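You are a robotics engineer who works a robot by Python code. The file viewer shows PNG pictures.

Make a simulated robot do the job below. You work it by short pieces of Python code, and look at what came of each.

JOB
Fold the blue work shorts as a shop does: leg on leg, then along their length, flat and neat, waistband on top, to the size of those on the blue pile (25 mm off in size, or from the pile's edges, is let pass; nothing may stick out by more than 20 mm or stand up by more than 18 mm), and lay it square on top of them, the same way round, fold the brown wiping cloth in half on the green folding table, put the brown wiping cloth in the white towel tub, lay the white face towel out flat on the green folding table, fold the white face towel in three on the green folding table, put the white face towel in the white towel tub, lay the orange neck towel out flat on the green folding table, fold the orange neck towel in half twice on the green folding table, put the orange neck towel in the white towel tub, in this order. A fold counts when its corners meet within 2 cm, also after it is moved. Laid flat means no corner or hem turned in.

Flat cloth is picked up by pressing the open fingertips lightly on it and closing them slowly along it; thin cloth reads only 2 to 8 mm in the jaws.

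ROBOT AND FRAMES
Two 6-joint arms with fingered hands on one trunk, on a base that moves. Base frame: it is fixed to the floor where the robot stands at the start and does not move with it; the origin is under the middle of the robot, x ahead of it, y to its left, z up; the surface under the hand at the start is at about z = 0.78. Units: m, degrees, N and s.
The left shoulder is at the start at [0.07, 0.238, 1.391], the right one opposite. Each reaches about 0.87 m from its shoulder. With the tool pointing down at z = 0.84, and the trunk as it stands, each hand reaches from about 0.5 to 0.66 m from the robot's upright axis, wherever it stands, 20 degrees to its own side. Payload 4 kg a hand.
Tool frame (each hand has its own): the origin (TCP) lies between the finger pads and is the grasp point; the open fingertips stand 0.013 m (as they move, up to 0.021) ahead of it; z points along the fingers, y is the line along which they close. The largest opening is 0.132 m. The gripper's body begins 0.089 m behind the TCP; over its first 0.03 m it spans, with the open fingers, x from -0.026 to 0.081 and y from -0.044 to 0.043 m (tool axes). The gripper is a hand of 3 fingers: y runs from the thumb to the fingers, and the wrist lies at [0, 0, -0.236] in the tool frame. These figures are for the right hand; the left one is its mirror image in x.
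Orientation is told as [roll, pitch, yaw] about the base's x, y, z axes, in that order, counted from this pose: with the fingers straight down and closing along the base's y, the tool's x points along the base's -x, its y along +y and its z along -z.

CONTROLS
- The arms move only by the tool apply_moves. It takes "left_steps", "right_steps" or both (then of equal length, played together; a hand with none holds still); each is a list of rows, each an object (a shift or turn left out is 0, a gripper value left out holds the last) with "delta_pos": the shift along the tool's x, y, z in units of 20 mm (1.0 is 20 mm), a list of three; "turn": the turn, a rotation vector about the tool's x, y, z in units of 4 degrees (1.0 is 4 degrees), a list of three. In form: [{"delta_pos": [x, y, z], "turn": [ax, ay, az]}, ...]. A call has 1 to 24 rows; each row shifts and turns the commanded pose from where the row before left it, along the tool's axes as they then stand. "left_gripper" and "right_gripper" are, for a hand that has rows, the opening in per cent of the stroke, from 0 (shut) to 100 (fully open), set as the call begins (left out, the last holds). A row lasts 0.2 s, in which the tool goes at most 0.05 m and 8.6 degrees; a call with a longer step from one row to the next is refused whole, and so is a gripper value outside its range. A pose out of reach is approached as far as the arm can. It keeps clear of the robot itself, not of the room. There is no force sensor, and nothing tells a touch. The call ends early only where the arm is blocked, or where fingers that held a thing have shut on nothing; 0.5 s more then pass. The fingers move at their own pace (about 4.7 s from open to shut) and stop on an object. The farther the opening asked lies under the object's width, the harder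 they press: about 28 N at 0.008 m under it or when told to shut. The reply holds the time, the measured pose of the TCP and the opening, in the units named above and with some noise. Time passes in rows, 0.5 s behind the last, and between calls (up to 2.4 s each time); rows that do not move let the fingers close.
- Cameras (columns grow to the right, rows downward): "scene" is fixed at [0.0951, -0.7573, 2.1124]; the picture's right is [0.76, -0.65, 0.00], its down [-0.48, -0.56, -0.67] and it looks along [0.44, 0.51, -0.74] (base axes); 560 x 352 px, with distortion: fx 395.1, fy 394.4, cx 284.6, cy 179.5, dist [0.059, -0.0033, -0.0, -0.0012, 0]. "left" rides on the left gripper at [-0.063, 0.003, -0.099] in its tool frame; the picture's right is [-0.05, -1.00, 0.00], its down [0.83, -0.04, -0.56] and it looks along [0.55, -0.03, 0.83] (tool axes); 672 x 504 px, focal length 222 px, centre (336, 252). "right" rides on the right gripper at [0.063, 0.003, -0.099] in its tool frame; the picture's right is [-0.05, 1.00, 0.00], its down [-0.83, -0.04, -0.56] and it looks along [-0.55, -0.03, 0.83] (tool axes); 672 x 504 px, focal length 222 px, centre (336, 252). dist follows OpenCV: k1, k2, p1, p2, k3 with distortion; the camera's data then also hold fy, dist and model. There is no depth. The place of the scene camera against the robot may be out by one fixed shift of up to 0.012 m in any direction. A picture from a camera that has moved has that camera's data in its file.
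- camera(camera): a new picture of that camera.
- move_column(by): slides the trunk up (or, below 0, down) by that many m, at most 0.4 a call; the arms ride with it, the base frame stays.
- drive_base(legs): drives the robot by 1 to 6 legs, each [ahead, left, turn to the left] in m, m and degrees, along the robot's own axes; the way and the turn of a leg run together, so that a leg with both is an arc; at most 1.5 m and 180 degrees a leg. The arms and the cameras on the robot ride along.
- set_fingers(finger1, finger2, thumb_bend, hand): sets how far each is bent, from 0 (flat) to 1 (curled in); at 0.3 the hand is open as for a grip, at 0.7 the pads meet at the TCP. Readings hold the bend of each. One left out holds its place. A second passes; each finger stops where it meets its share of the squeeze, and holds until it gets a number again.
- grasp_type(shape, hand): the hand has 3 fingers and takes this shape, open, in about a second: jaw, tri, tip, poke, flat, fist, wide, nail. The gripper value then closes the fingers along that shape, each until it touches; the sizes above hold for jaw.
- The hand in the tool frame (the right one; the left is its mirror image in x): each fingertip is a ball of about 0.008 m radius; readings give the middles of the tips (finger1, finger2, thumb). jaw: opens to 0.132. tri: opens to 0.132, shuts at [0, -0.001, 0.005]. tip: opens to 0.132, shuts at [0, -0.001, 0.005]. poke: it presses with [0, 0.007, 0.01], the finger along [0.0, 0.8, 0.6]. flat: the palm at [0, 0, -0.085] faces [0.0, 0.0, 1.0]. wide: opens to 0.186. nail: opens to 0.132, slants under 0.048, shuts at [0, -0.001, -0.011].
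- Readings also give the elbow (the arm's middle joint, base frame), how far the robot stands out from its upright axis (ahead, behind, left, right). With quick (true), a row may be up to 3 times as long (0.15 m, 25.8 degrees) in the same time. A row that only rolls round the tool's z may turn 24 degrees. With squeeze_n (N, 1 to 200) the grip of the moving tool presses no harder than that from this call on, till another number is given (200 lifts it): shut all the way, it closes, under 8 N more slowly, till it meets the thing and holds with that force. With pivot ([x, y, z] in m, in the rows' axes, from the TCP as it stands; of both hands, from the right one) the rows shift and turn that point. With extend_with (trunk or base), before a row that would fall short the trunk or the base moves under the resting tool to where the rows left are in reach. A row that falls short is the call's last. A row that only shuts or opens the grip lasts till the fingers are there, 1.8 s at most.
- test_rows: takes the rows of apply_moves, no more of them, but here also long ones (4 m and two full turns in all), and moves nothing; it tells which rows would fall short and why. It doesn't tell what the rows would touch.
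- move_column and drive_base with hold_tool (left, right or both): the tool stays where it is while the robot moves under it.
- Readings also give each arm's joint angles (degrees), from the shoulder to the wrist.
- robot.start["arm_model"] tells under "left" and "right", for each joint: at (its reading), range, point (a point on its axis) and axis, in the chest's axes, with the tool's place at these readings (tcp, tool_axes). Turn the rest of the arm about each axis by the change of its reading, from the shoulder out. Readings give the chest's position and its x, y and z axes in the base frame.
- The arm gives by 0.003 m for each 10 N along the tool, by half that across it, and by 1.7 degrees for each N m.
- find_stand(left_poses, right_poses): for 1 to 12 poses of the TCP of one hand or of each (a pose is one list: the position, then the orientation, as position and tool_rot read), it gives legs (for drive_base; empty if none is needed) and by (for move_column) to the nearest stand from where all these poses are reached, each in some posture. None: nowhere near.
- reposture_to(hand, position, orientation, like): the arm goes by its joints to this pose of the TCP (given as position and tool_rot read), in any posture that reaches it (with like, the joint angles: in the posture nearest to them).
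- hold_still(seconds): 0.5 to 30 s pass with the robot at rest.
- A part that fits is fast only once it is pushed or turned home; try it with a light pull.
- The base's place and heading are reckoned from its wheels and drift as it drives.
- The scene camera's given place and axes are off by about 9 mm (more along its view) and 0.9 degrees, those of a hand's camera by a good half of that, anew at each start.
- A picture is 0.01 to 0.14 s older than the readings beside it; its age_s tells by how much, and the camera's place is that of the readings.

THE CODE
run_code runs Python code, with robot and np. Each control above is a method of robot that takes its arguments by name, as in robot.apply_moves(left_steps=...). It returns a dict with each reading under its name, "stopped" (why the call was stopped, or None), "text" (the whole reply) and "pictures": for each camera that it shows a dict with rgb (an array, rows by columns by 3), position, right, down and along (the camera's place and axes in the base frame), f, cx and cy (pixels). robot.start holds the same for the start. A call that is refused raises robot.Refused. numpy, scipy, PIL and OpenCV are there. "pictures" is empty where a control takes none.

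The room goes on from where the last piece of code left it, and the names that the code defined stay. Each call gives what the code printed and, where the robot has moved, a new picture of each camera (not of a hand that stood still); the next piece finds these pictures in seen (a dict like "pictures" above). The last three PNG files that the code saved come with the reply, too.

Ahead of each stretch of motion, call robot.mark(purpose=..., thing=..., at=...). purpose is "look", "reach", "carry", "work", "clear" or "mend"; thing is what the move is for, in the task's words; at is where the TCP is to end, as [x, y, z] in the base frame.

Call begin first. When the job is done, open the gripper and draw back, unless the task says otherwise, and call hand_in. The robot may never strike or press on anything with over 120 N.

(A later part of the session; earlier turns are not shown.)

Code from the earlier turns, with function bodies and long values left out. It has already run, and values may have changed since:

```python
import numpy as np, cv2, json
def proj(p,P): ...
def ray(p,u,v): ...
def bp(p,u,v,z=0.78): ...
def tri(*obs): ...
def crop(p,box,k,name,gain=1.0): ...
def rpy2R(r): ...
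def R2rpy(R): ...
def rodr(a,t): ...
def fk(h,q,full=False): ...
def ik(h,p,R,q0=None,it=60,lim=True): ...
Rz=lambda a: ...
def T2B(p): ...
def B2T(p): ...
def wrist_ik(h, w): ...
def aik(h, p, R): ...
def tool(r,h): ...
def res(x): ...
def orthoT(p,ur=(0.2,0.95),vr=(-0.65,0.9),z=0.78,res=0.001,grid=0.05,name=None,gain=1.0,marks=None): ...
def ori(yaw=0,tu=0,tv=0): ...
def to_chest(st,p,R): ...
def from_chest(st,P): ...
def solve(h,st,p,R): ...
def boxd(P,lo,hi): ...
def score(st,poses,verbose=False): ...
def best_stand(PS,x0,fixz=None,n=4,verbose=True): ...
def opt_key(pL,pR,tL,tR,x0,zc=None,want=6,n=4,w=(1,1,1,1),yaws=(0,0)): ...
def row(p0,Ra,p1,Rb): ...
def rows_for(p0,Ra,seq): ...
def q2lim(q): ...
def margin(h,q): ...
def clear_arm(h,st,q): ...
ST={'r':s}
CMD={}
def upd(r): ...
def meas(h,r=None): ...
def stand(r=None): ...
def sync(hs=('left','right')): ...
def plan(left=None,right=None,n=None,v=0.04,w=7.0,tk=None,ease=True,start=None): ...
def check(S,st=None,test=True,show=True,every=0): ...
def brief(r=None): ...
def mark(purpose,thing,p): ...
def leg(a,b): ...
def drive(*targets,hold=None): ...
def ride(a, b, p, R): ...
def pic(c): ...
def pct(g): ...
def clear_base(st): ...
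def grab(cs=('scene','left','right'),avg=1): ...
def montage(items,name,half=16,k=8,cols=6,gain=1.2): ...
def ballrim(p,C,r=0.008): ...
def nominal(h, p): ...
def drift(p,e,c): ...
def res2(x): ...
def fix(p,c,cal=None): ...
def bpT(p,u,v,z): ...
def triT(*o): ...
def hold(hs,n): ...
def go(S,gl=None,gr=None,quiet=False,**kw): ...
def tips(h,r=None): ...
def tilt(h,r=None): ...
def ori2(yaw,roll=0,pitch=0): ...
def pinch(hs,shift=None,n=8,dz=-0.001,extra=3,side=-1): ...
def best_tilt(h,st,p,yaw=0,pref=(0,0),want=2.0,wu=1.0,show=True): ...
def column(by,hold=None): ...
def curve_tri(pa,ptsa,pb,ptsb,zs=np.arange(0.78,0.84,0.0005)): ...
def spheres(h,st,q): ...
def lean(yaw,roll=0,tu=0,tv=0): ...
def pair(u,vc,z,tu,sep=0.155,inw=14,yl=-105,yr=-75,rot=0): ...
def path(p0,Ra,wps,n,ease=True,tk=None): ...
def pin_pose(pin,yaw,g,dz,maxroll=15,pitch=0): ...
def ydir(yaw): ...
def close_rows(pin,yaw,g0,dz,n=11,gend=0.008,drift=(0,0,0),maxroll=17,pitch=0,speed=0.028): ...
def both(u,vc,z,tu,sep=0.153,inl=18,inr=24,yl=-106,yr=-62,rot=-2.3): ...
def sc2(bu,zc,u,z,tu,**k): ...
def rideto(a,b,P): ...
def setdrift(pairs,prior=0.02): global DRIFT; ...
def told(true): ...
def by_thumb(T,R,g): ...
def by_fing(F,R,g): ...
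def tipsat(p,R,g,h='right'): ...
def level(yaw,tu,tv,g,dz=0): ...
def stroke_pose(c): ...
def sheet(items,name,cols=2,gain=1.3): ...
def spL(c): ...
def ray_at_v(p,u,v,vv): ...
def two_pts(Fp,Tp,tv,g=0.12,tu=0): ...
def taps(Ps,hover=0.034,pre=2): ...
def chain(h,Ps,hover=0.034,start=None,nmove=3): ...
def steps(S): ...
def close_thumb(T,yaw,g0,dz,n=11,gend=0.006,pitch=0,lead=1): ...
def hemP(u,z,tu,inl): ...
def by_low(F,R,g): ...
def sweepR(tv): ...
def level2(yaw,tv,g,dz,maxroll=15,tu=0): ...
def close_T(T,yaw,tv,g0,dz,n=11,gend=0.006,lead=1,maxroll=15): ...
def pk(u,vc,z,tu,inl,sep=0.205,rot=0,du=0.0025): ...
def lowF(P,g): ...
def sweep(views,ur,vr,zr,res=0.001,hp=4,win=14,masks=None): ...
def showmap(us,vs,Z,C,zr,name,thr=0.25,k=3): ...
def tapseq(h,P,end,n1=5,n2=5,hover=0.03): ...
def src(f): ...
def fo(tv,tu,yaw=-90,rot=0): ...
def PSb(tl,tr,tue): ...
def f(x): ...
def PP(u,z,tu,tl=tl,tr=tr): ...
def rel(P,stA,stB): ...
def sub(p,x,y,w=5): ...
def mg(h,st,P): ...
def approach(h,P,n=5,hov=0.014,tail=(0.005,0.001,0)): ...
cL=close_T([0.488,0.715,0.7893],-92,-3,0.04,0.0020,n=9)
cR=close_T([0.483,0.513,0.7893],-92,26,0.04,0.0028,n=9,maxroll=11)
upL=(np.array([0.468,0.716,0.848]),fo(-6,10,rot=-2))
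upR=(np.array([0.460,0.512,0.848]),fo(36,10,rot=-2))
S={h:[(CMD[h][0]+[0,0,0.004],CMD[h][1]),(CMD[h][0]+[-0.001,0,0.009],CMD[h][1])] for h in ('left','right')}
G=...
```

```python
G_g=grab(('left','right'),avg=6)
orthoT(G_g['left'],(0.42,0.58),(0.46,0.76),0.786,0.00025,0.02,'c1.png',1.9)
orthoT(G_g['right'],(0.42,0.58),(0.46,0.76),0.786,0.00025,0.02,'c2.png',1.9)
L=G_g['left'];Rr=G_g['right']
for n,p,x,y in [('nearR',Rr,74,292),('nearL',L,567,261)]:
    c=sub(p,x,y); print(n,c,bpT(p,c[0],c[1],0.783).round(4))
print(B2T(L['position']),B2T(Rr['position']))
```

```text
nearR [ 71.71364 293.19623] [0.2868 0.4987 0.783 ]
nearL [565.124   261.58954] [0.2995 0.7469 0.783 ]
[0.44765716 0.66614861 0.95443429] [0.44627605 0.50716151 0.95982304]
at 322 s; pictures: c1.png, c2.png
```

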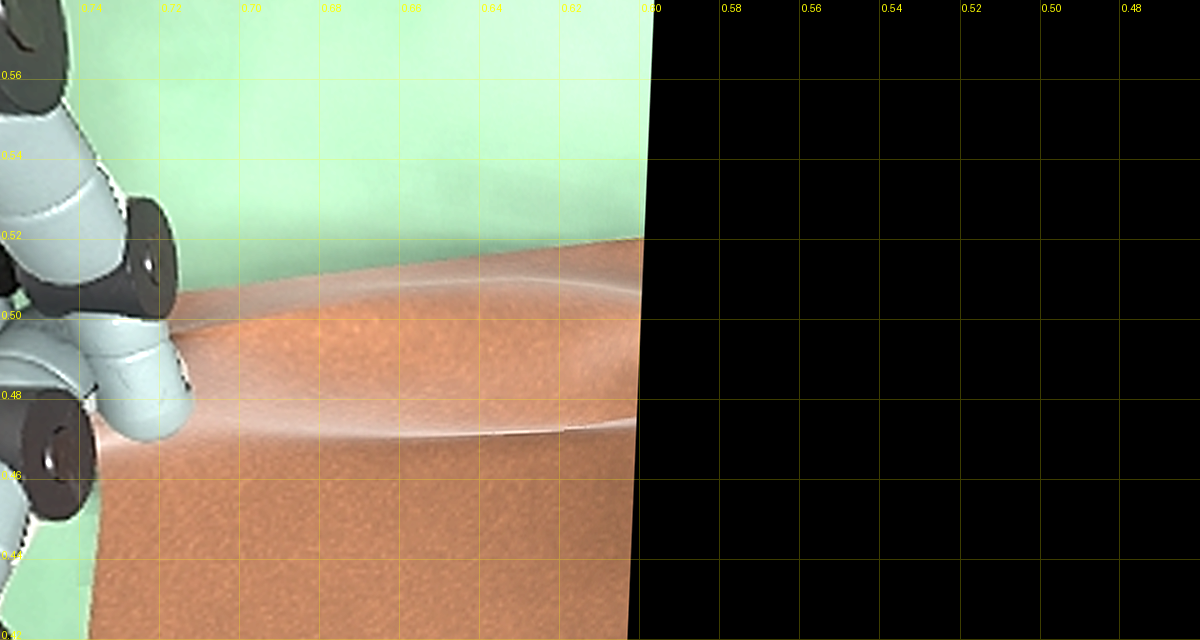

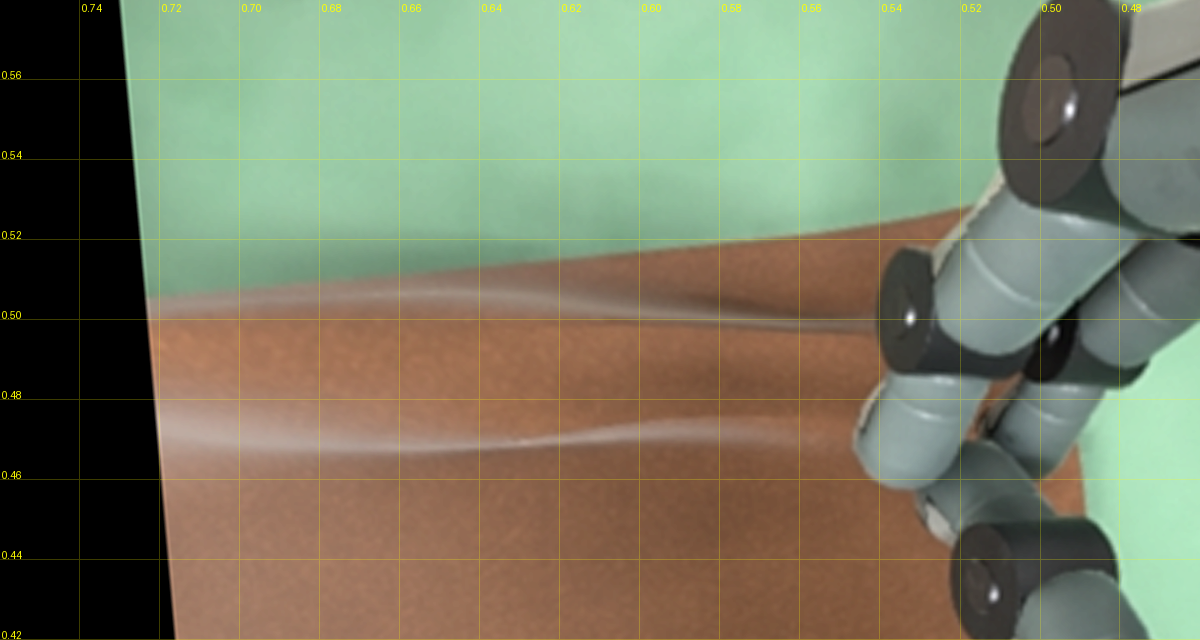

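```python
def brownmask(p):
    a=p['rgb'].astype(int); return ((a[...,0]>a[...,1]+8)&(a[...,0]>a[...,2]+8)).astype(np.uint8)
try:
    out=sweep([G_g['left'],G_g['right']],(0.42,0.55),(0.59,0.74),(0.778,0.815),res=0.0005,hp=3,win=16,masks=[brownmask(G_g['left']),brownmask(G_g['right'])])
    us,vs,Z,C=out
    showmap(us,vs,Z,C,(0.778,0.815),'c1.png',0.15,k=3)
    print(len(us),len(vs),us[:2],vs[:2])
except Exception as e:
    import traceback; traceback.print_exc()
Gs=grab(('scene',),avg=8)
crop(Gs['scene'],(70,135,170,215),10,'c2.png',1.7)
```

```text
261 301 [0.55   0.5495] [0.74   0.7395]
at 324 s; pictures: c1.png, c2.png
```

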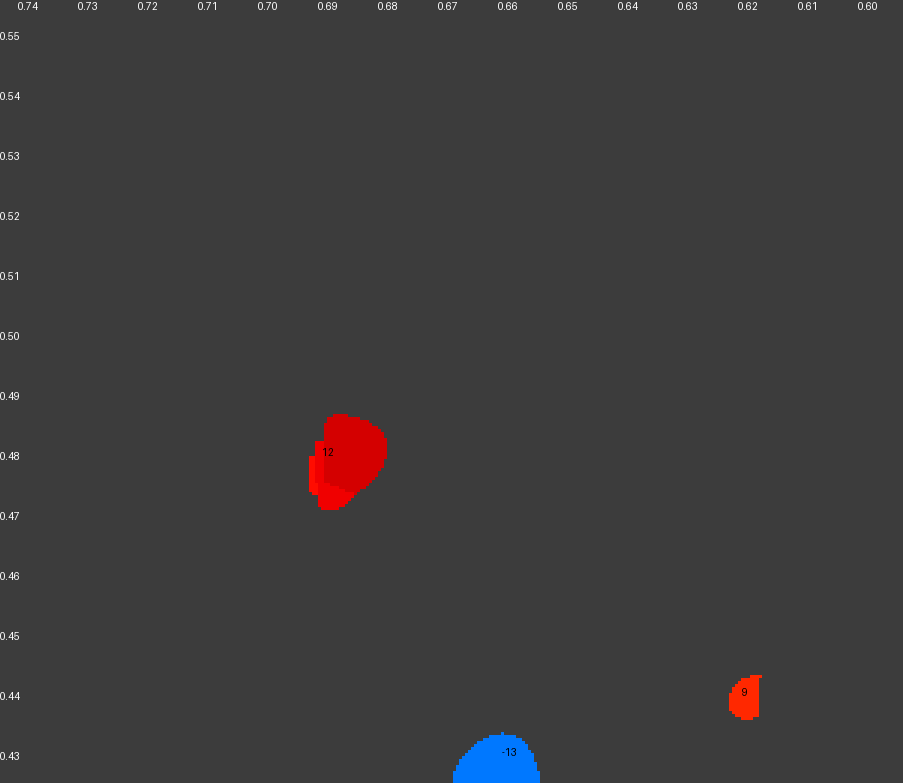

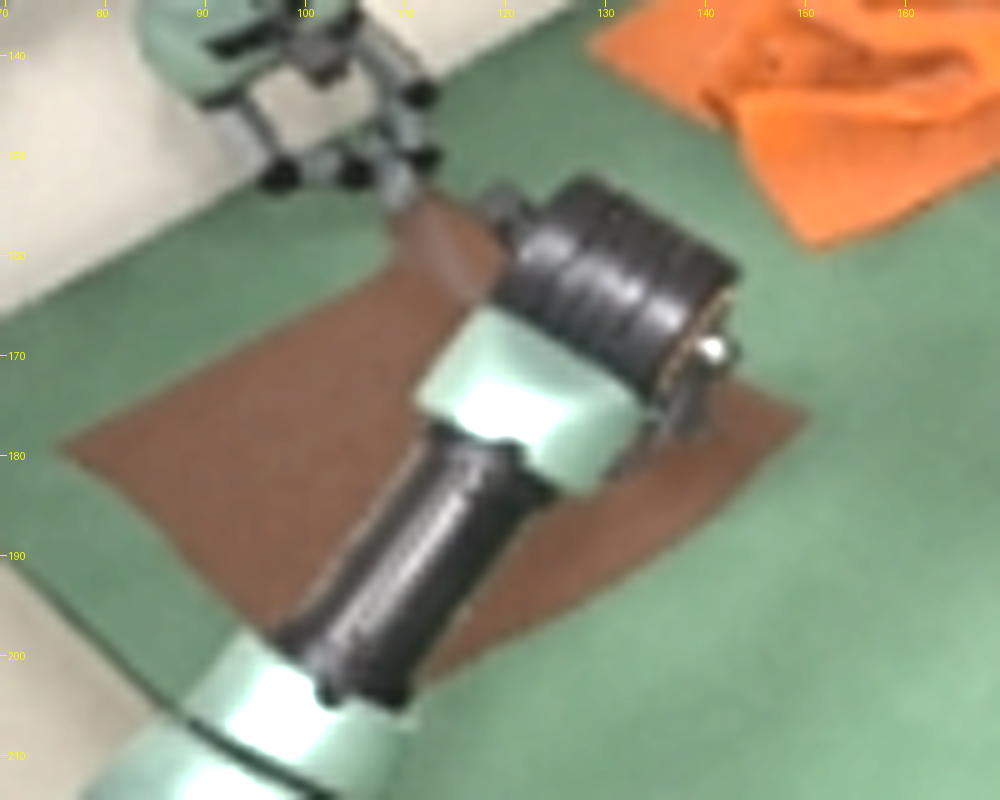

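```python
def close_F(F,yaw,tv,g0,dz,n=11,gend=0.005,lead=1,maxroll=12,tu=0):
    """lowest finger stays at F; thumb is dz lower than it"""
    return [by_low(F,level2(yaw,tv,g,dz,maxroll,tu),g) for g in [max(gend,g0-0.0056*max(0,i+1-lead+0.5)) for i in range(n)]]
gL,gR=0.046,0.053
cL=close_F([0.520,0.726,0.7885],-92,-3,gL,-0.0008,n=11)
cR=close_F([0.523,0.505,0.7892],-92,20,gR,0.0002,n=11)
for h,c,g in (('left',cL,gL),('right',cR,gR)):
    print(np.round(tipsat(*c[0],g),4).tolist(),np.round(tipsat(*c[-1],0.005),4).tolist(),[mg(h,stand(),P) for P in (c[0],c[-1])])
S={'left':approach('left',cL[0],n=7,hov=0.03,tail=(0.016,0.006,0.001,0)),'right':approach('right',cR[0],n=7,hov=0.03,tail=(0.016,0.006,0.001,0))}
print(steps(S))
if check(S):
    mark('mend','brown wiping cloth',cR[0][0])
    r=go(S,gl=pct(gL),gr=pct(gR))
    print(tips('left'),tips('right'))
    G=grab(('left','right'),avg=2)
    sheet([cv2.resize(G[h]['rgb'][100:330,186:486],None,fx=2.5,fy=2.5,interpolation=cv2.INTER_CUBIC) for h in ('left','right')],'h.png',gain=1.8)
```

```text
[[0.5214, 0.726, 0.7885], [0.5206, 0.702, 0.7898], [0.459, 0.7161, 0.7893]] [[0.52, 0.726, 0.7885], [0.5192, 0.702, 0.7898], [0.4986, 0.7148, 0.7893]] [([8.0, 35.0, 18.0], 0.029), ([10.0, 28.0, 23.0], 0.029)]
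[[0.5252, 0.5274, 0.7975], [0.5244, 0.5049, 0.7893], [0.4561, 0.5204, 0.7889]] [[0.5238, 0.5275, 0.7974], [0.523, 0.505, 0.7892], [0.5027, 0.5181, 0.7904]] [([1.0, 56.0, 21.0], 0.129), ([1.0, 57.0, 27.0], 0.128)]
{'left': (np.float64(0.014), np.float64(1.8)), 'right': (np.float64(0.014), np.float64(3.1))}
rows 11 tight: {'left j2': (5.715, 0), 'left j5': (9.806, 0), 'left leftwall': (0.029, 10), 'right j2': (0.901, 6)}
every row is in reach
left at [0.4903 0.7147 0.7957] off cmd mm [-0.2 -0.6  2. ] gap 0.0467 bend [0.56, 0.56, 0.56] q [46.5, -9.5, 0.0, 51.7, -3.5, -97.5, -3.0]
right at [0.4902 0.5167 0.7976] off cmd mm [-0.3  0.   2.2] gap 0.0525 bend [0.54, 0.54, 0.54] q [33.3, -12.9, 0.0, 71.3, 7.3, -94.7, 18.0]
stand [-0.126  0.496  7.7    1.211] clock 328.4 stopped None
[[0.5204 0.7011 0.7918]
 [0.5215 0.7258 0.7907]
 [0.4588 0.7161 0.7913]] [[0.5256 0.5278 0.8001]
 [0.5241 0.505  0.7914]
 [0.4547 0.5204 0.79  ]]
at 328 s; pictures: scene, right, left, h.png
```

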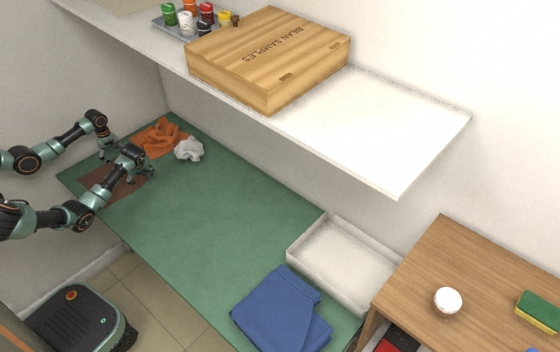

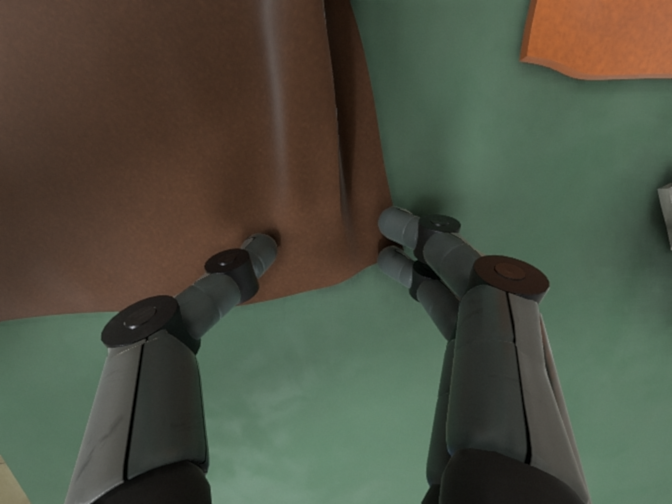

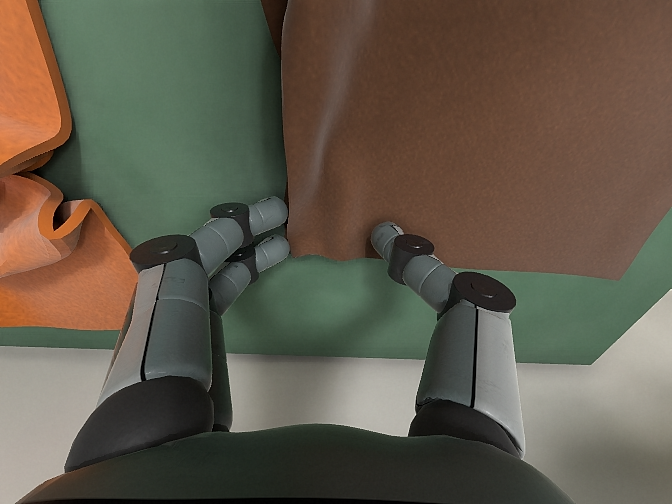

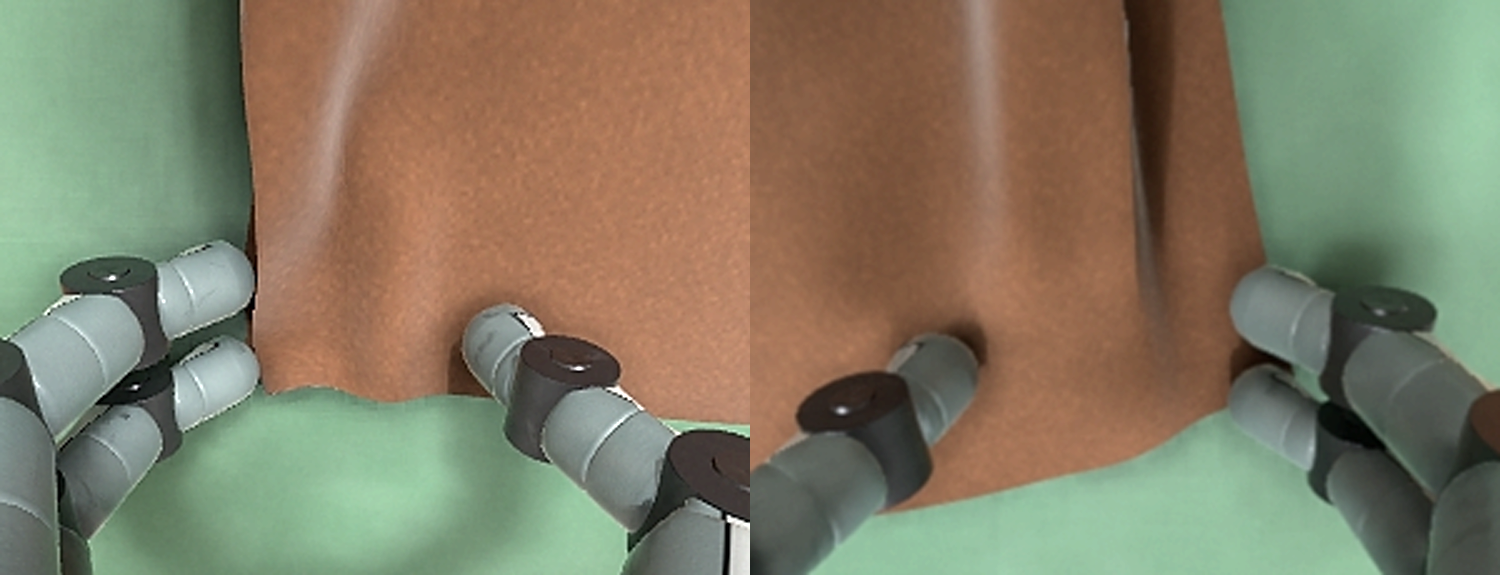

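```python
S={'left':cL+[cL[-1]],'right':cR+[cR[-1]]}
mark('work','brown wiping cloth',cR[-1][0])
r=go(S,gl=0,gr=0)
print(tips('left'),tips('right'))
G=grab(('left','right'),avg=2)
sheet([cv2.resize(G[h]['rgb'][100:330,186:486],None,fx=2.5,fy=2.5,interpolation=cv2.INTER_CUBIC) for h in ('left','right')],'h.png',gain=1.8)
```

```text
left at [0.5089 0.7136 0.7942] off cmd mm [-0.5 -1.   0.5] gap 0.009 bend [0.76, 0.76, 0.61] q [51.0, -9.2, 0.0, 43.4, -2.5, -92.8, -2.5]
right at [0.5109 0.5165 0.7964] off cmd mm [-1.7  0.9  0.3] gap 0.007 bend [0.79, 0.76, 0.62] q [32.5, -13.4, 0.0, 71.8, 4.7, -88.8, 17.8]
stand [-0.125  0.496  7.7    1.211] clock 334.2 stopped None
[[0.5021 0.7012 0.7926]
 [0.5042 0.7268 0.792 ]
 [0.4886 0.7139 0.7913]] [[0.4982 0.5285 0.7989]
 [0.5047 0.5065 0.7905]
 [0.4954 0.5186 0.7917]]
at 334 s; pictures: scene, right, left, h.png
```

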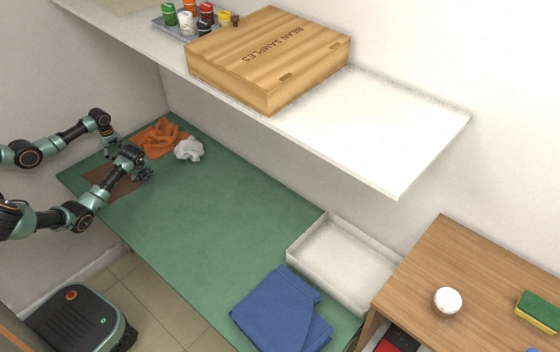

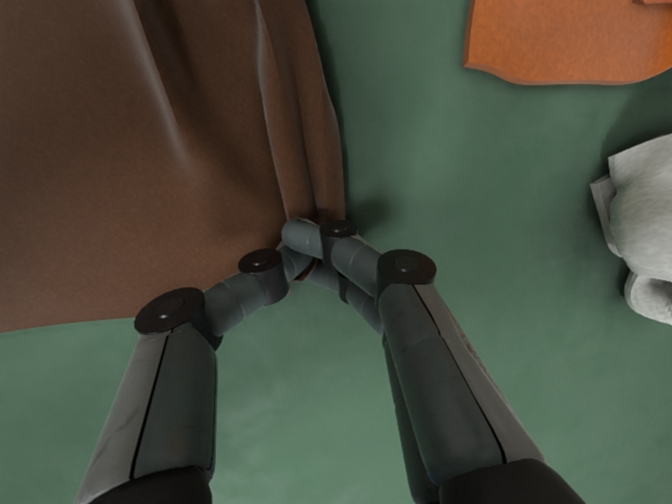

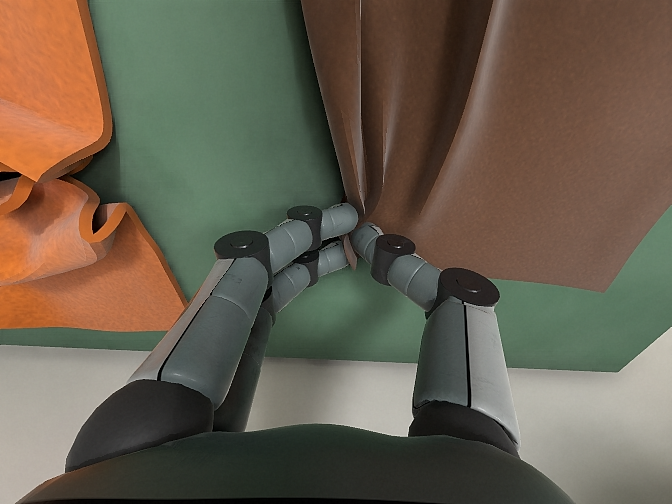

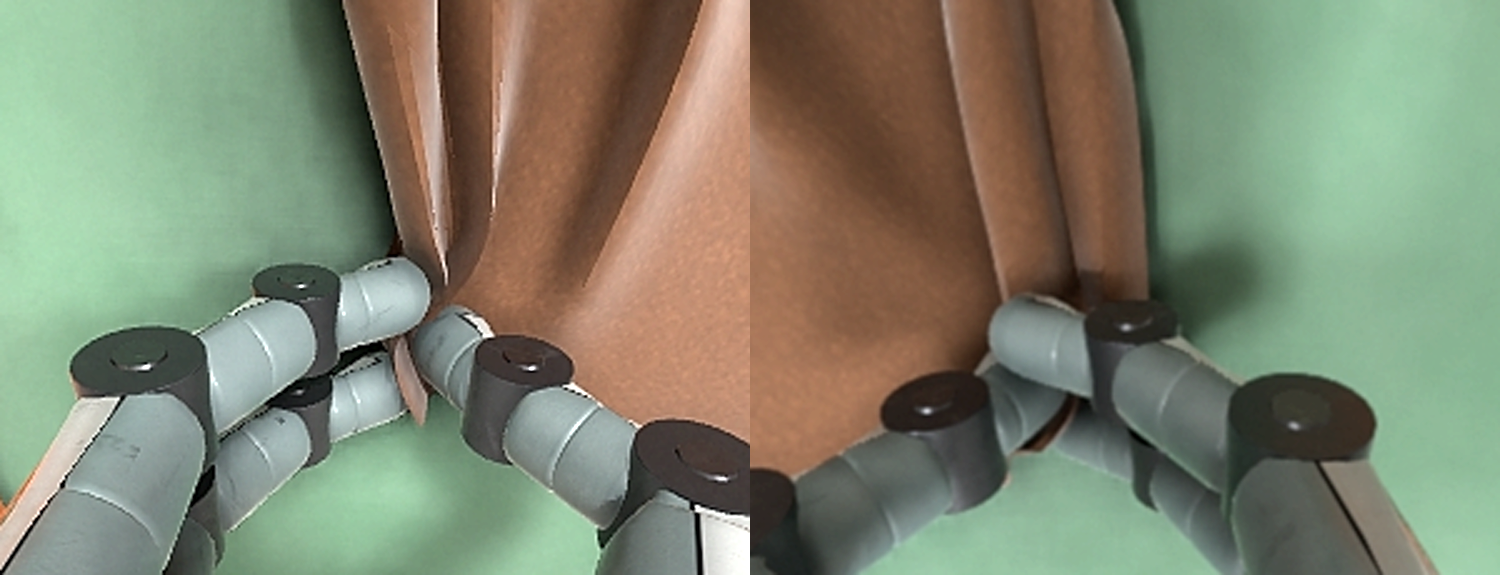

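```python
upL=(np.array([0.490,0.716,0.835]),fo(-5,6,rot=-2)); upR=(np.array([0.490,0.516,0.835]),fo(28,8,rot=-2))
S={h:[(CMD[h][0]+[0,0,d],CMD[h][1]) for d in (0.0015,0.003,0.004,0.006,0.009)] for h in ('left','right')}
S['left']+=path(*S['left'][-1],[upL],5,0.5,None); S['right']+=path(*S['right'][-1],[upR],5,0.5,None)
print(steps(S))
if check(S):
    r=go(S)
    G=grab(avg=2); sheet([G['left']['rgb'],G['right']['rgb']],'h.png',gain=1.6)
```

```text
{'left': (np.float64(0.01), np.float64(1.1)), 'right': (np.float64(0.01), np.float64(2.4))}
rows 10 tight: {'left j2': (7.664, 9), 'left leftwall': (0.029, 9), 'right j2': (0.58, 4)}
every row is in reach
left at [0.4902 0.7152 0.8339] off cmd mm [ 0.2 -0.8 -1.1] gap 0.0086 bend [0.76, 0.76, 0.61] q [42.9, -9.1, 0.0, 65.1, -1.0, -102.8, -4.4]
right at [0.4896 0.5158 0.8342] off cmd mm [-0.4 -0.2 -0.8] gap 0.0064 bend [0.79, 0.76, 0.63] q [30.9, -10.2, 0.0, 80.3, 16.8, -96.9, 15.9]
stand [-0.124  0.496  7.7    1.211] clock 336.8 stopped None
at 337 s; pictures: scene, right, left, h.png
```

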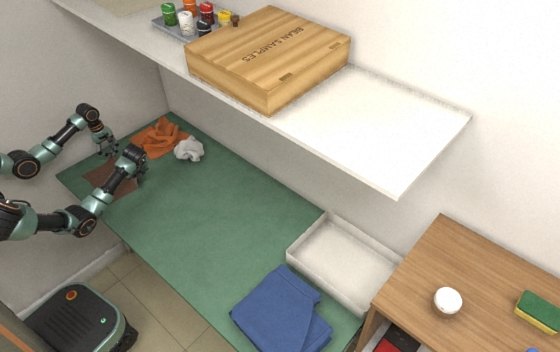

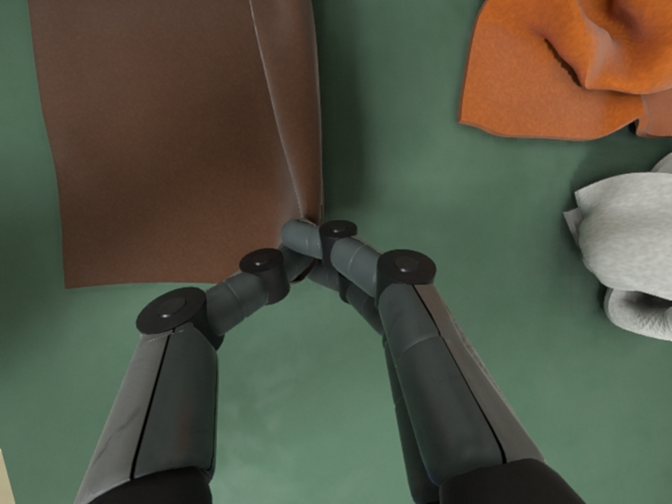

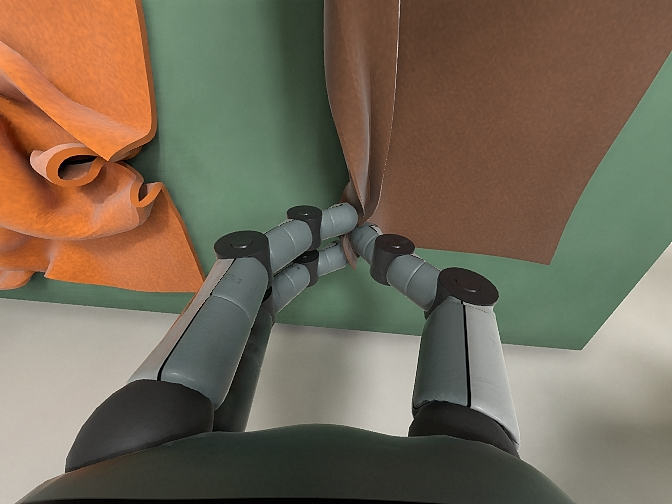

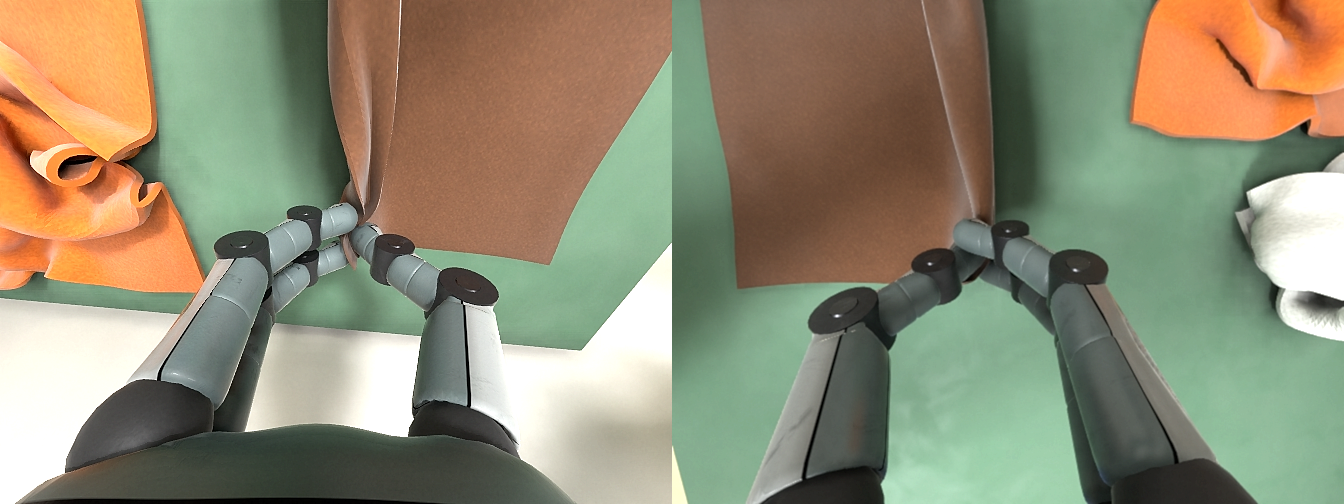

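```python
brief()
G_h=grab(avg=4); L=G_h['left'];Rr=G_h['right']
NC={}
for n,h,p,x,y in [('nearR','right',Rr,65,288),('nearL','left',L,550,264)]:
    c=sub(p,x,y); NC[h]=bpT(p,c[0],c[1],0.783); print(n,c,NC[h].round(4))
print(tips('left'),tips('right'))
sheet([cv2.resize(G_h[h]['rgb'][100:330,186:486],None,fx=2.5,fy=2.5,interpolation=cv2.INTER_CUBIC) for h in ('left','right')],'h.png',gain=1.8)
crop(G_h['scene'],(70,130,170,210),10,'c2.png',1.7)
```

```text
left at [0.4902 0.7152 0.8339] off cmd mm [ 0.2 -0.8 -1.1] gap 0.0086 bend [0.76, 0.76, 0.61] q [42.9, -9.1, 0.0, 65.1, -1.0, -102.8, -4.4]
right at [0.4896 0.5158 0.8342] off cmd mm [-0.4 -0.2 -0.8] gap 0.0064 bend [0.79, 0.76, 0.63] q [30.9, -10.2, 0.0, 80.3, 16.8, -96.9, 15.9]
stand [-0.124  0.496  7.7    1.211] clock 336.8 stopped None
nearR [ 64.096954 288.47888 ] [0.3131 0.5036 0.783 ]
nearL [548.66785 264.59314] [0.3282 0.7515 0.783 ]
[[0.4833 0.7028 0.8323]
 [0.4857 0.7284 0.8309]
 [0.4701 0.7156 0.8297]] [[0.4759 0.5262 0.8399]
 [0.4842 0.5059 0.8262]
 [0.4738 0.5171 0.8303]]
at 338 s; pictures: h.png, c2.png
```

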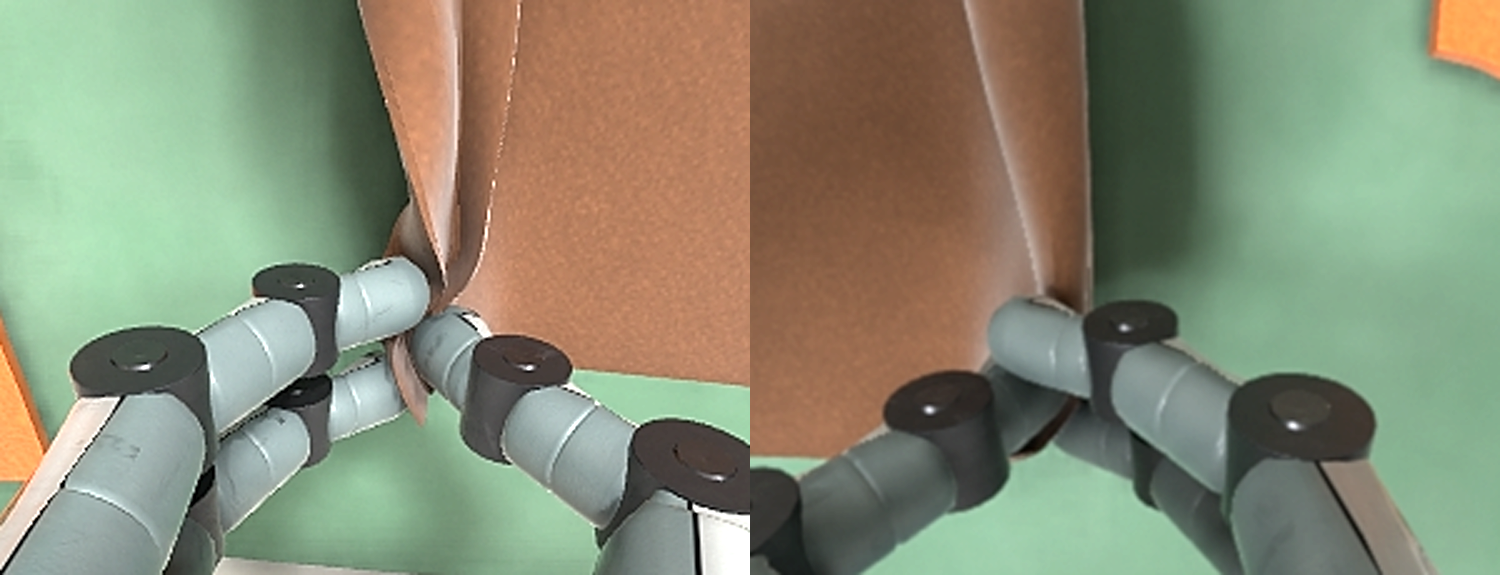

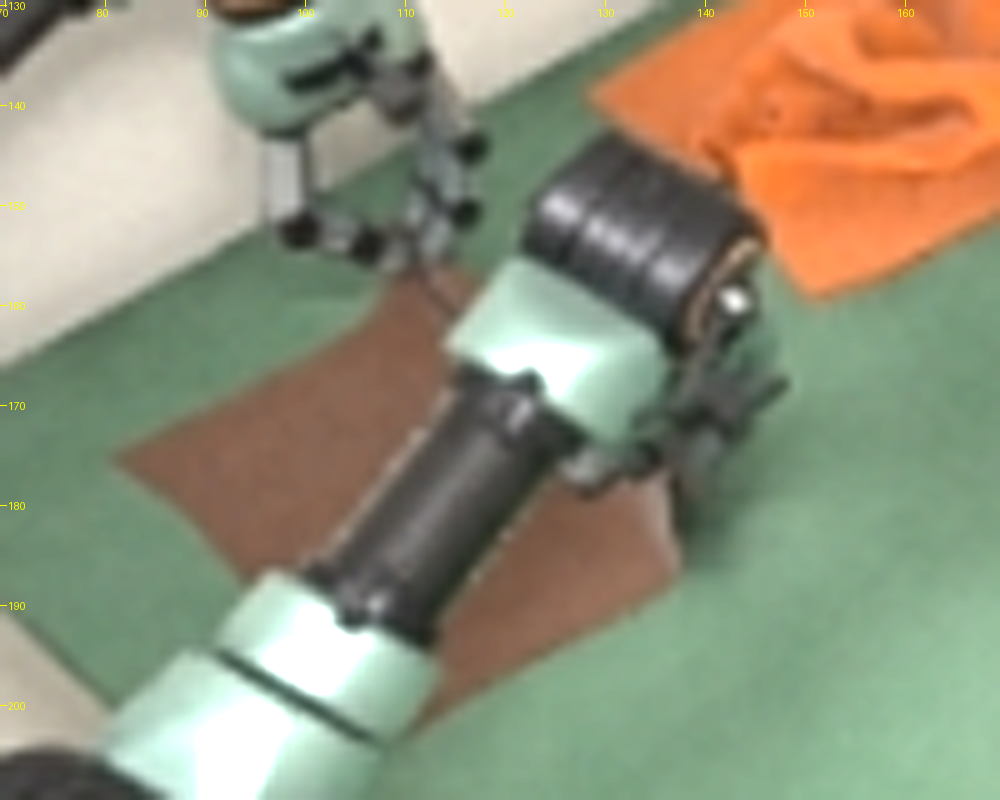

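```python
OFF={}
for h in ('left','right'):
    t=np.array(ST['r'][h+'_fingertips']); w=tips(h)
    f=t[:2].mean(0) if h=='left' else t[w[:2,2].argmin()]
    OFF[h]=(f+t[2])/2
print(OFF)
def at(h,p,R): return np.asarray(p,float)-R@OFF[h],R
stF=np.array([-0.16,0.12,0,1.28]); vc=0.12
def PF(u,z,tu,ll,lr,dl=0,dzl=0): return {'left':at('left',[u+dl,vc+0.1015,z+dzl],fo(-ll,tu)),'right':at('right',[u,vc-0.1015,z],fo(lr,tu))}
for a in [(0.55,1.02,28,12,18),(0.53,0.985,25,12,18),(0.47,0.92,10,16,20),(0.405,0.85,-4,20,22),(0.39,0.84,-4,22,24),(0.46,0.80,0,5,15),(0.50,0.795,0,3,12)]:
    P=PF(*a); print(a,[mg(h,stF,P[h]) for h in P])
```

```text
{'left': array([ 0.000075, -0.013125,  0.00195 ]), 'right': array([-0.00625, -0.01115,  0.0018 ])}
(0.55, 1.02, 28, 12, 18) [([7.0, 57.0, 23.0], 0.194), ([9.0, 58.0, 24.0], 0.198)]
(0.53, 0.985, 25, 12, 18) [([6.0, 59.0, 23.0], 0.225), ([8.0, 59.0, 23.0], 0.23)]
(0.47, 0.92, 10, 16, 20) [([7.0, 56.0, 15.0], 0.23), ([8.0, 57.0, 15.0], 0.228)]
(0.405, 0.85, -4, 20, 22) [([8.0, 52.0, 12.0], 0.185), ([8.0, 52.0, 12.0], 0.185)]
(0.39, 0.84, -4, 22, 24) [([8.0, 55.0, 12.0], 0.173), ([8.0, 56.0, 12.0], 0.173)]
(0.46, 0.8, 0, 5, 15) [([7.0, 21.0, 31.0], 0.146), ([9.0, 24.0, 31.0], 0.142)]
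(0.5, 0.795, 0, 3, 12) [None, None]
at 338 s; pictures: none, as the robot has not moved
```

```python
stF=np.array([-0.135,0.12,0,1.281])
P=PF(0.555,1.015,26,10,18,dzl=-0.01)
st=stand()+[0,0,0,0.07]
a=rel(P['left'],stF,st); b=rel(P['right'],stF,st); print(a[0],b[0])
mark('carry','brown wiping cloth',P['right'][0])
column(0.07)
S=plan(left=[a],right=[b],v=0.028)
print(steps(S))
if check(S):
    r=go(S)
    G=grab(avg=2); sheet([G['left']['rgb'],G['right']['rgb']],'h.png',gain=1.6)
```

```text
[0.55724273 0.69047168 1.01209135] [0.58125359 0.49404075 1.02276238]
left at [0.4895 0.7155 0.9034] off cmd mm [0. 0. 0.] gap 0.0086 bend [0.76, 0.76, 0.61] q [42.5, -9.2, 0.0, 65.7, -1.5, -102.8, -4.5]
right at [0.4897 0.5158 0.9027] off cmd mm [0. 0. 0.] gap 0.0064 bend [0.79, 0.76, 0.63] q [30.8, -10.2, 0.0, 80.1, 16.8, -96.7, 15.8]
stand [-0.124  0.496  7.7    1.281] clock 338.9 stopped None
{'left': (np.float64(0.022), np.float64(3.7)), 'right': (np.float64(0.026), np.float64(3.6))}
rows 8 tight: {'left j2': (4.56, 7), 'left leftwall': (0.028, 0), 'right j2': (3.503, 0)}
every row is in reach
left at [0.5575 0.6896 1.0136] off cmd mm [ 0.2 -0.8  1.5] gap 0.0083 bend [0.76, 0.75, 0.61] q [45.3, -12.9, 0.0, 76.5, -2.4, -95.2, 4.2]
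right at [0.5814 0.4938 1.0246] off cmd mm [ 0.2 -0.2  1.8] gap 0.0064 bend [0.79, 0.76, 0.63] q [45.6, -9.7, 0.0, 77.5, 8.6, -95.9, 4.1]
stand [-0.123  0.496  7.7    1.281] clock 341.0 stopped None
at 341 s; pictures: scene, right, left, h.png
```

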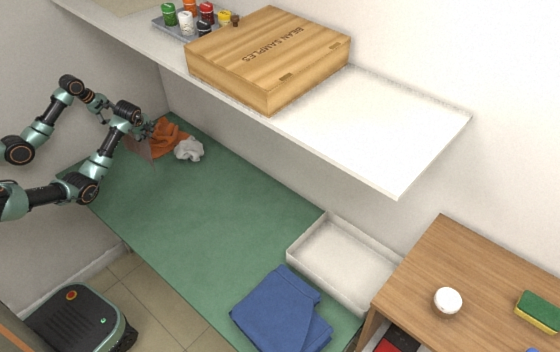

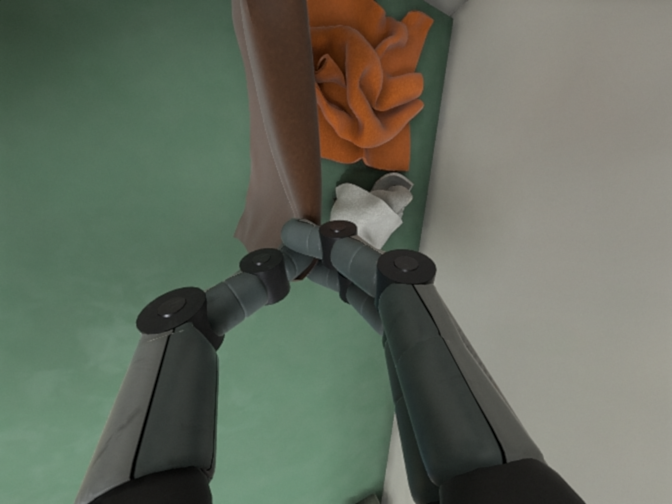

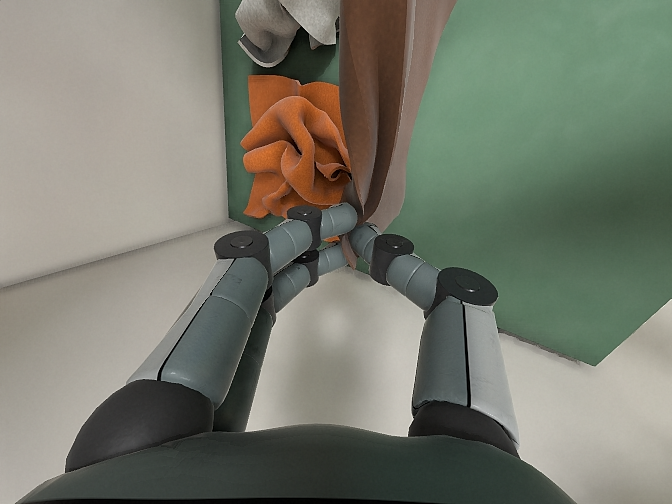

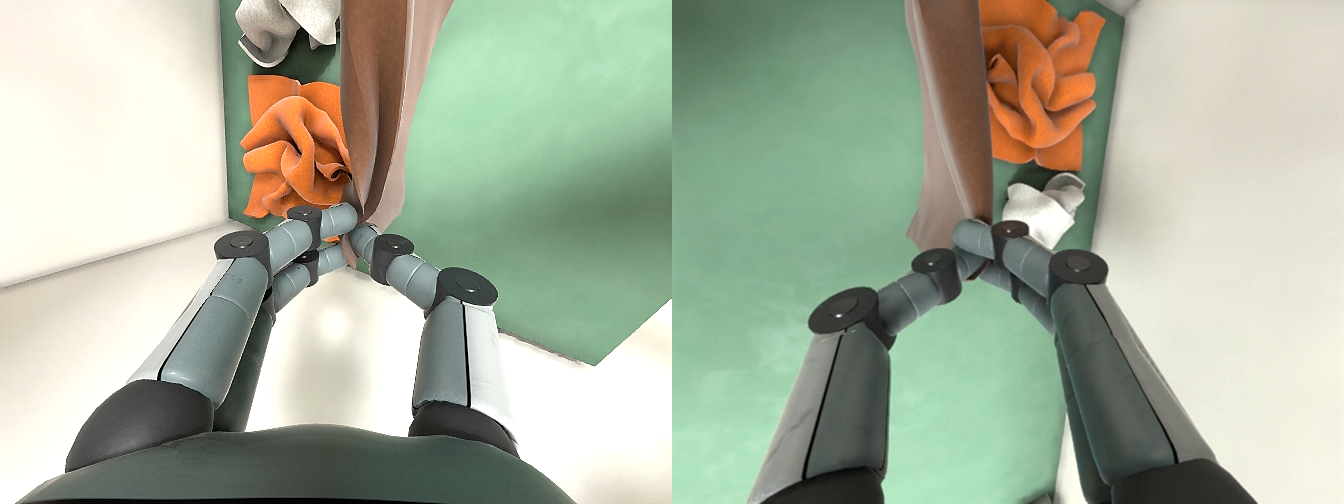

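```python
G_i=G
r=drive([-0.135,0.12,0])
G=grab(avg=4); G_j=G
sheet([G['left']['rgb'],G['right']['rgb']],'h.png',gain=1.6)
crop(G['scene'],(140,130,280,270),7,'c2.png',1.5)
```

```text
legs [[-0.037, -0.374, -7.7]] took 4.1
left at [0.565  0.2455 1.0131] off cmd mm [0. 0. 0.] gap 0.0083 bend [0.76, 0.76, 0.61] q [45.3, -12.8, 0.0, 76.5, -2.4, -95.1, 4.1]
right at [0.5638 0.0477 1.0248] off cmd mm [0. 0. 0.] gap 0.0064 bend [0.79, 0.76, 0.63] q [45.5, -9.8, 0.0, 77.5, 8.7, -95.9, 4.1]
stand [-0.135  0.138  0.3    1.281] clock 345.1 stopped None
at 345 s; pictures: scene, right, left, h.png, c2.png
```

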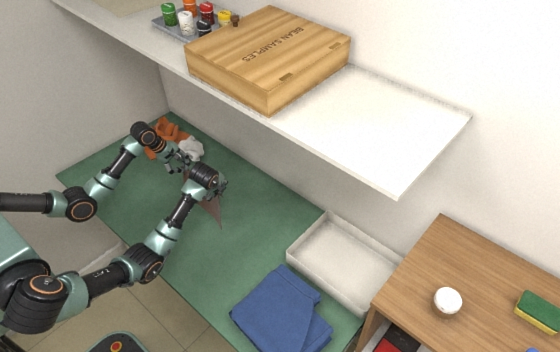

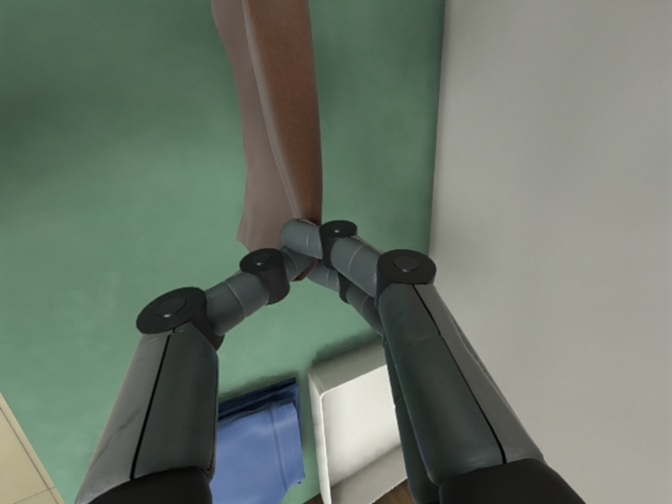

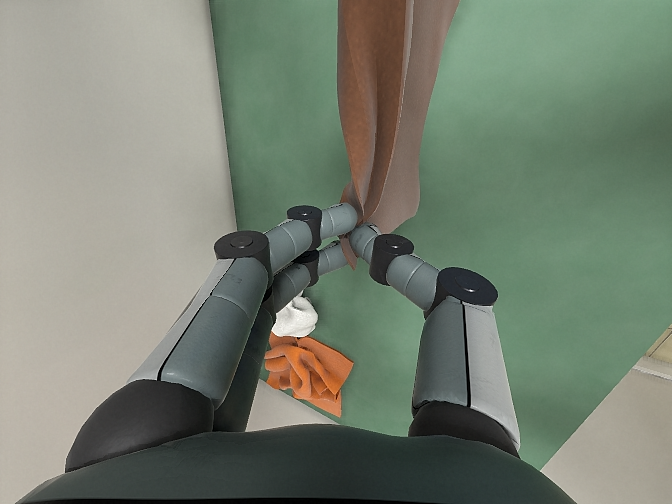

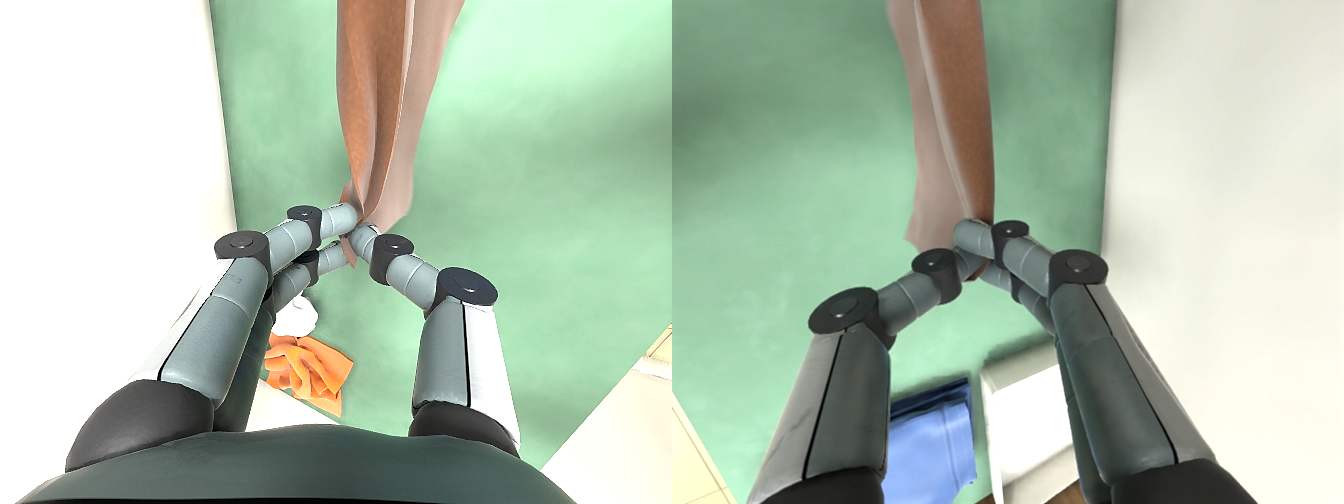

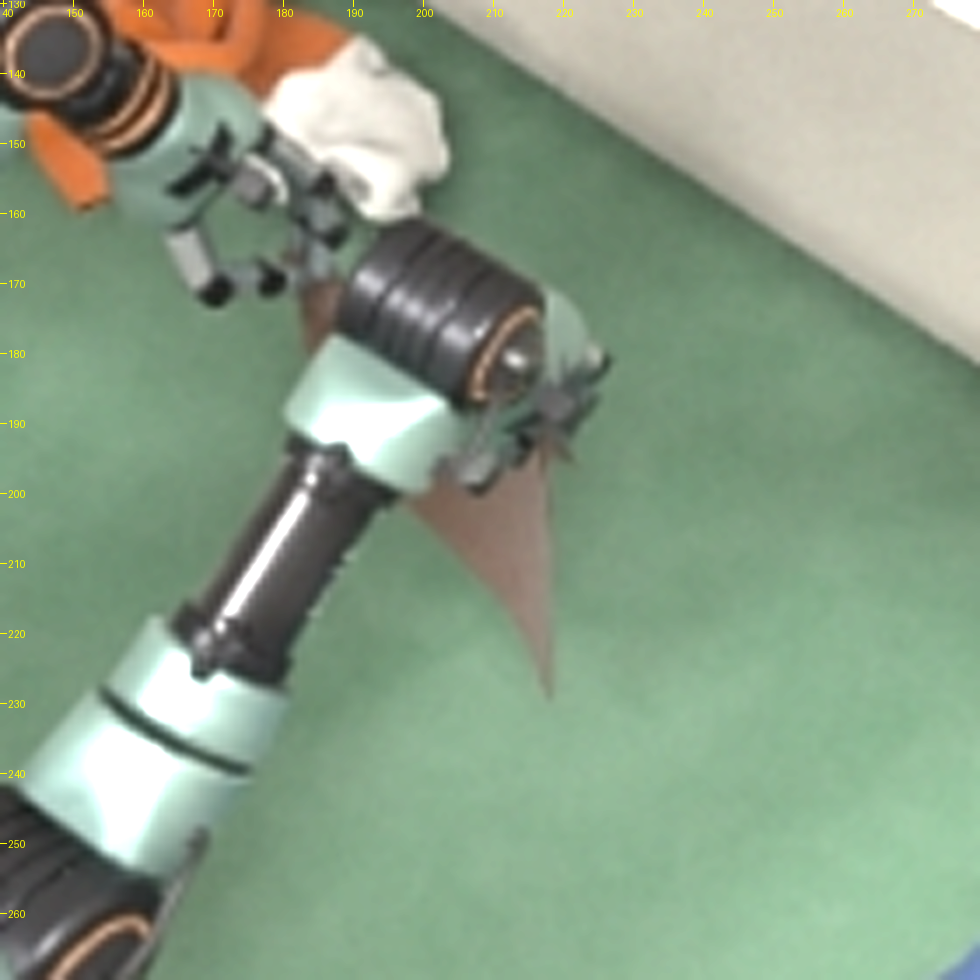

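```python
Rr=G_j['right'];L=G_j['left']
print('pile A',bpT(Rr,296,378,0.781),bpT(Rr,298,384,0.80),'wall',bpT(Rr,441,60,0.781),bpT(Rr,431,240,0.781),bpT(L,212,20,0.781),bpT(L,234,220,0.781),'front',bpT(L,620,378,0.781),bpT(Rr,30,445,0.781))
print(triT((Rr,237,238),(G_j['scene'],218,229.5)))
for z in (0.80,0.82,0.84): print(z,bpT(Rr,237,238,z).round(3),bpT(L,417,211,z).round(3))
```

```text
pile A [ 0.57879695 -0.26091619  0.781     ] [ 0.57777297 -0.25672478  0.8       ] wall [0.89949506 0.28465476 0.781     ] [ 0.90314666 -0.04285014  0.781     ] [0.9022531  0.02584958 0.781     ] [0.91130721 0.35022818 0.781     ] front [0.26017576 0.43857137 0.781     ] [ 0.2505925  -0.20624215  0.781     ]
(array([0.5185, 0.0235, 0.8211]), array([0.0031, 0.0031]))
0.8 [0.521 0.018 0.8  ] [0.541 0.266 0.8  ]
0.82 [0.521 0.022 0.82 ] [0.54  0.262 0.82 ]
0.84 [0.521 0.025 0.84 ] [0.538 0.258 0.84 ]
at 345 s; pictures: none, as the robot has not moved
```

```python
vc=0.147
W=[PF(0.578,0.997,30,9,17,dzl=-0.012),PF(0.553,0.975,26,11,18,dzl=-0.012),PF(0.495,0.955,16,15,20,dzl=-0.012),PF(0.435,0.907,4,20,22,dzl=-0.012),PF(0.385,0.855,-4,22,24,dzl=-0.012)]
S=plan(left=[w['left'] for w in W],right=[w['right'] for w in W],v=0.022,ease=0.4)
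print(steps(S))
if check(S):
    mark('work','brown wiping cloth',W[-1]['right'][0])
    r=go(S)
    G=grab(avg=3); G_k=G
    sheet([G['left']['rgb'],G['right']['rgb']],'h.png',gain=1.6)
```

```text
{'left': (np.float64(0.022), np.float64(3.7)), 'right': (np.float64(0.022), np.float64(3.5))}
rows 15 tight: {'left j2': (5.177, 3), 'right j2': (4.068, 14), 'right j5': (6.337, 13), 'left j5': (7.568, 13)}
every row is in reach
left at [0.3987 0.2474 0.8445] off cmd mm [ 0.5 -1.8  0.6] gap 0.008 bend [0.76, 0.76, 0.61] q [26.2, -5.7, 0.0, 79.5, 17.8, -108.0, 8.2]
right at [0.3967 0.0487 0.8583] off cmd mm [ 0.2 -1.7 -0.1] gap 0.0061 bend [0.79, 0.76, 0.63] q [25.7, -7.5, 0.0, 82.0, 18.6, -109.1, 10.6]
stand [-0.136  0.135  0.3    1.281] clock 351.0 stopped None
at 351 s; pictures: scene, right, left, h.png
```

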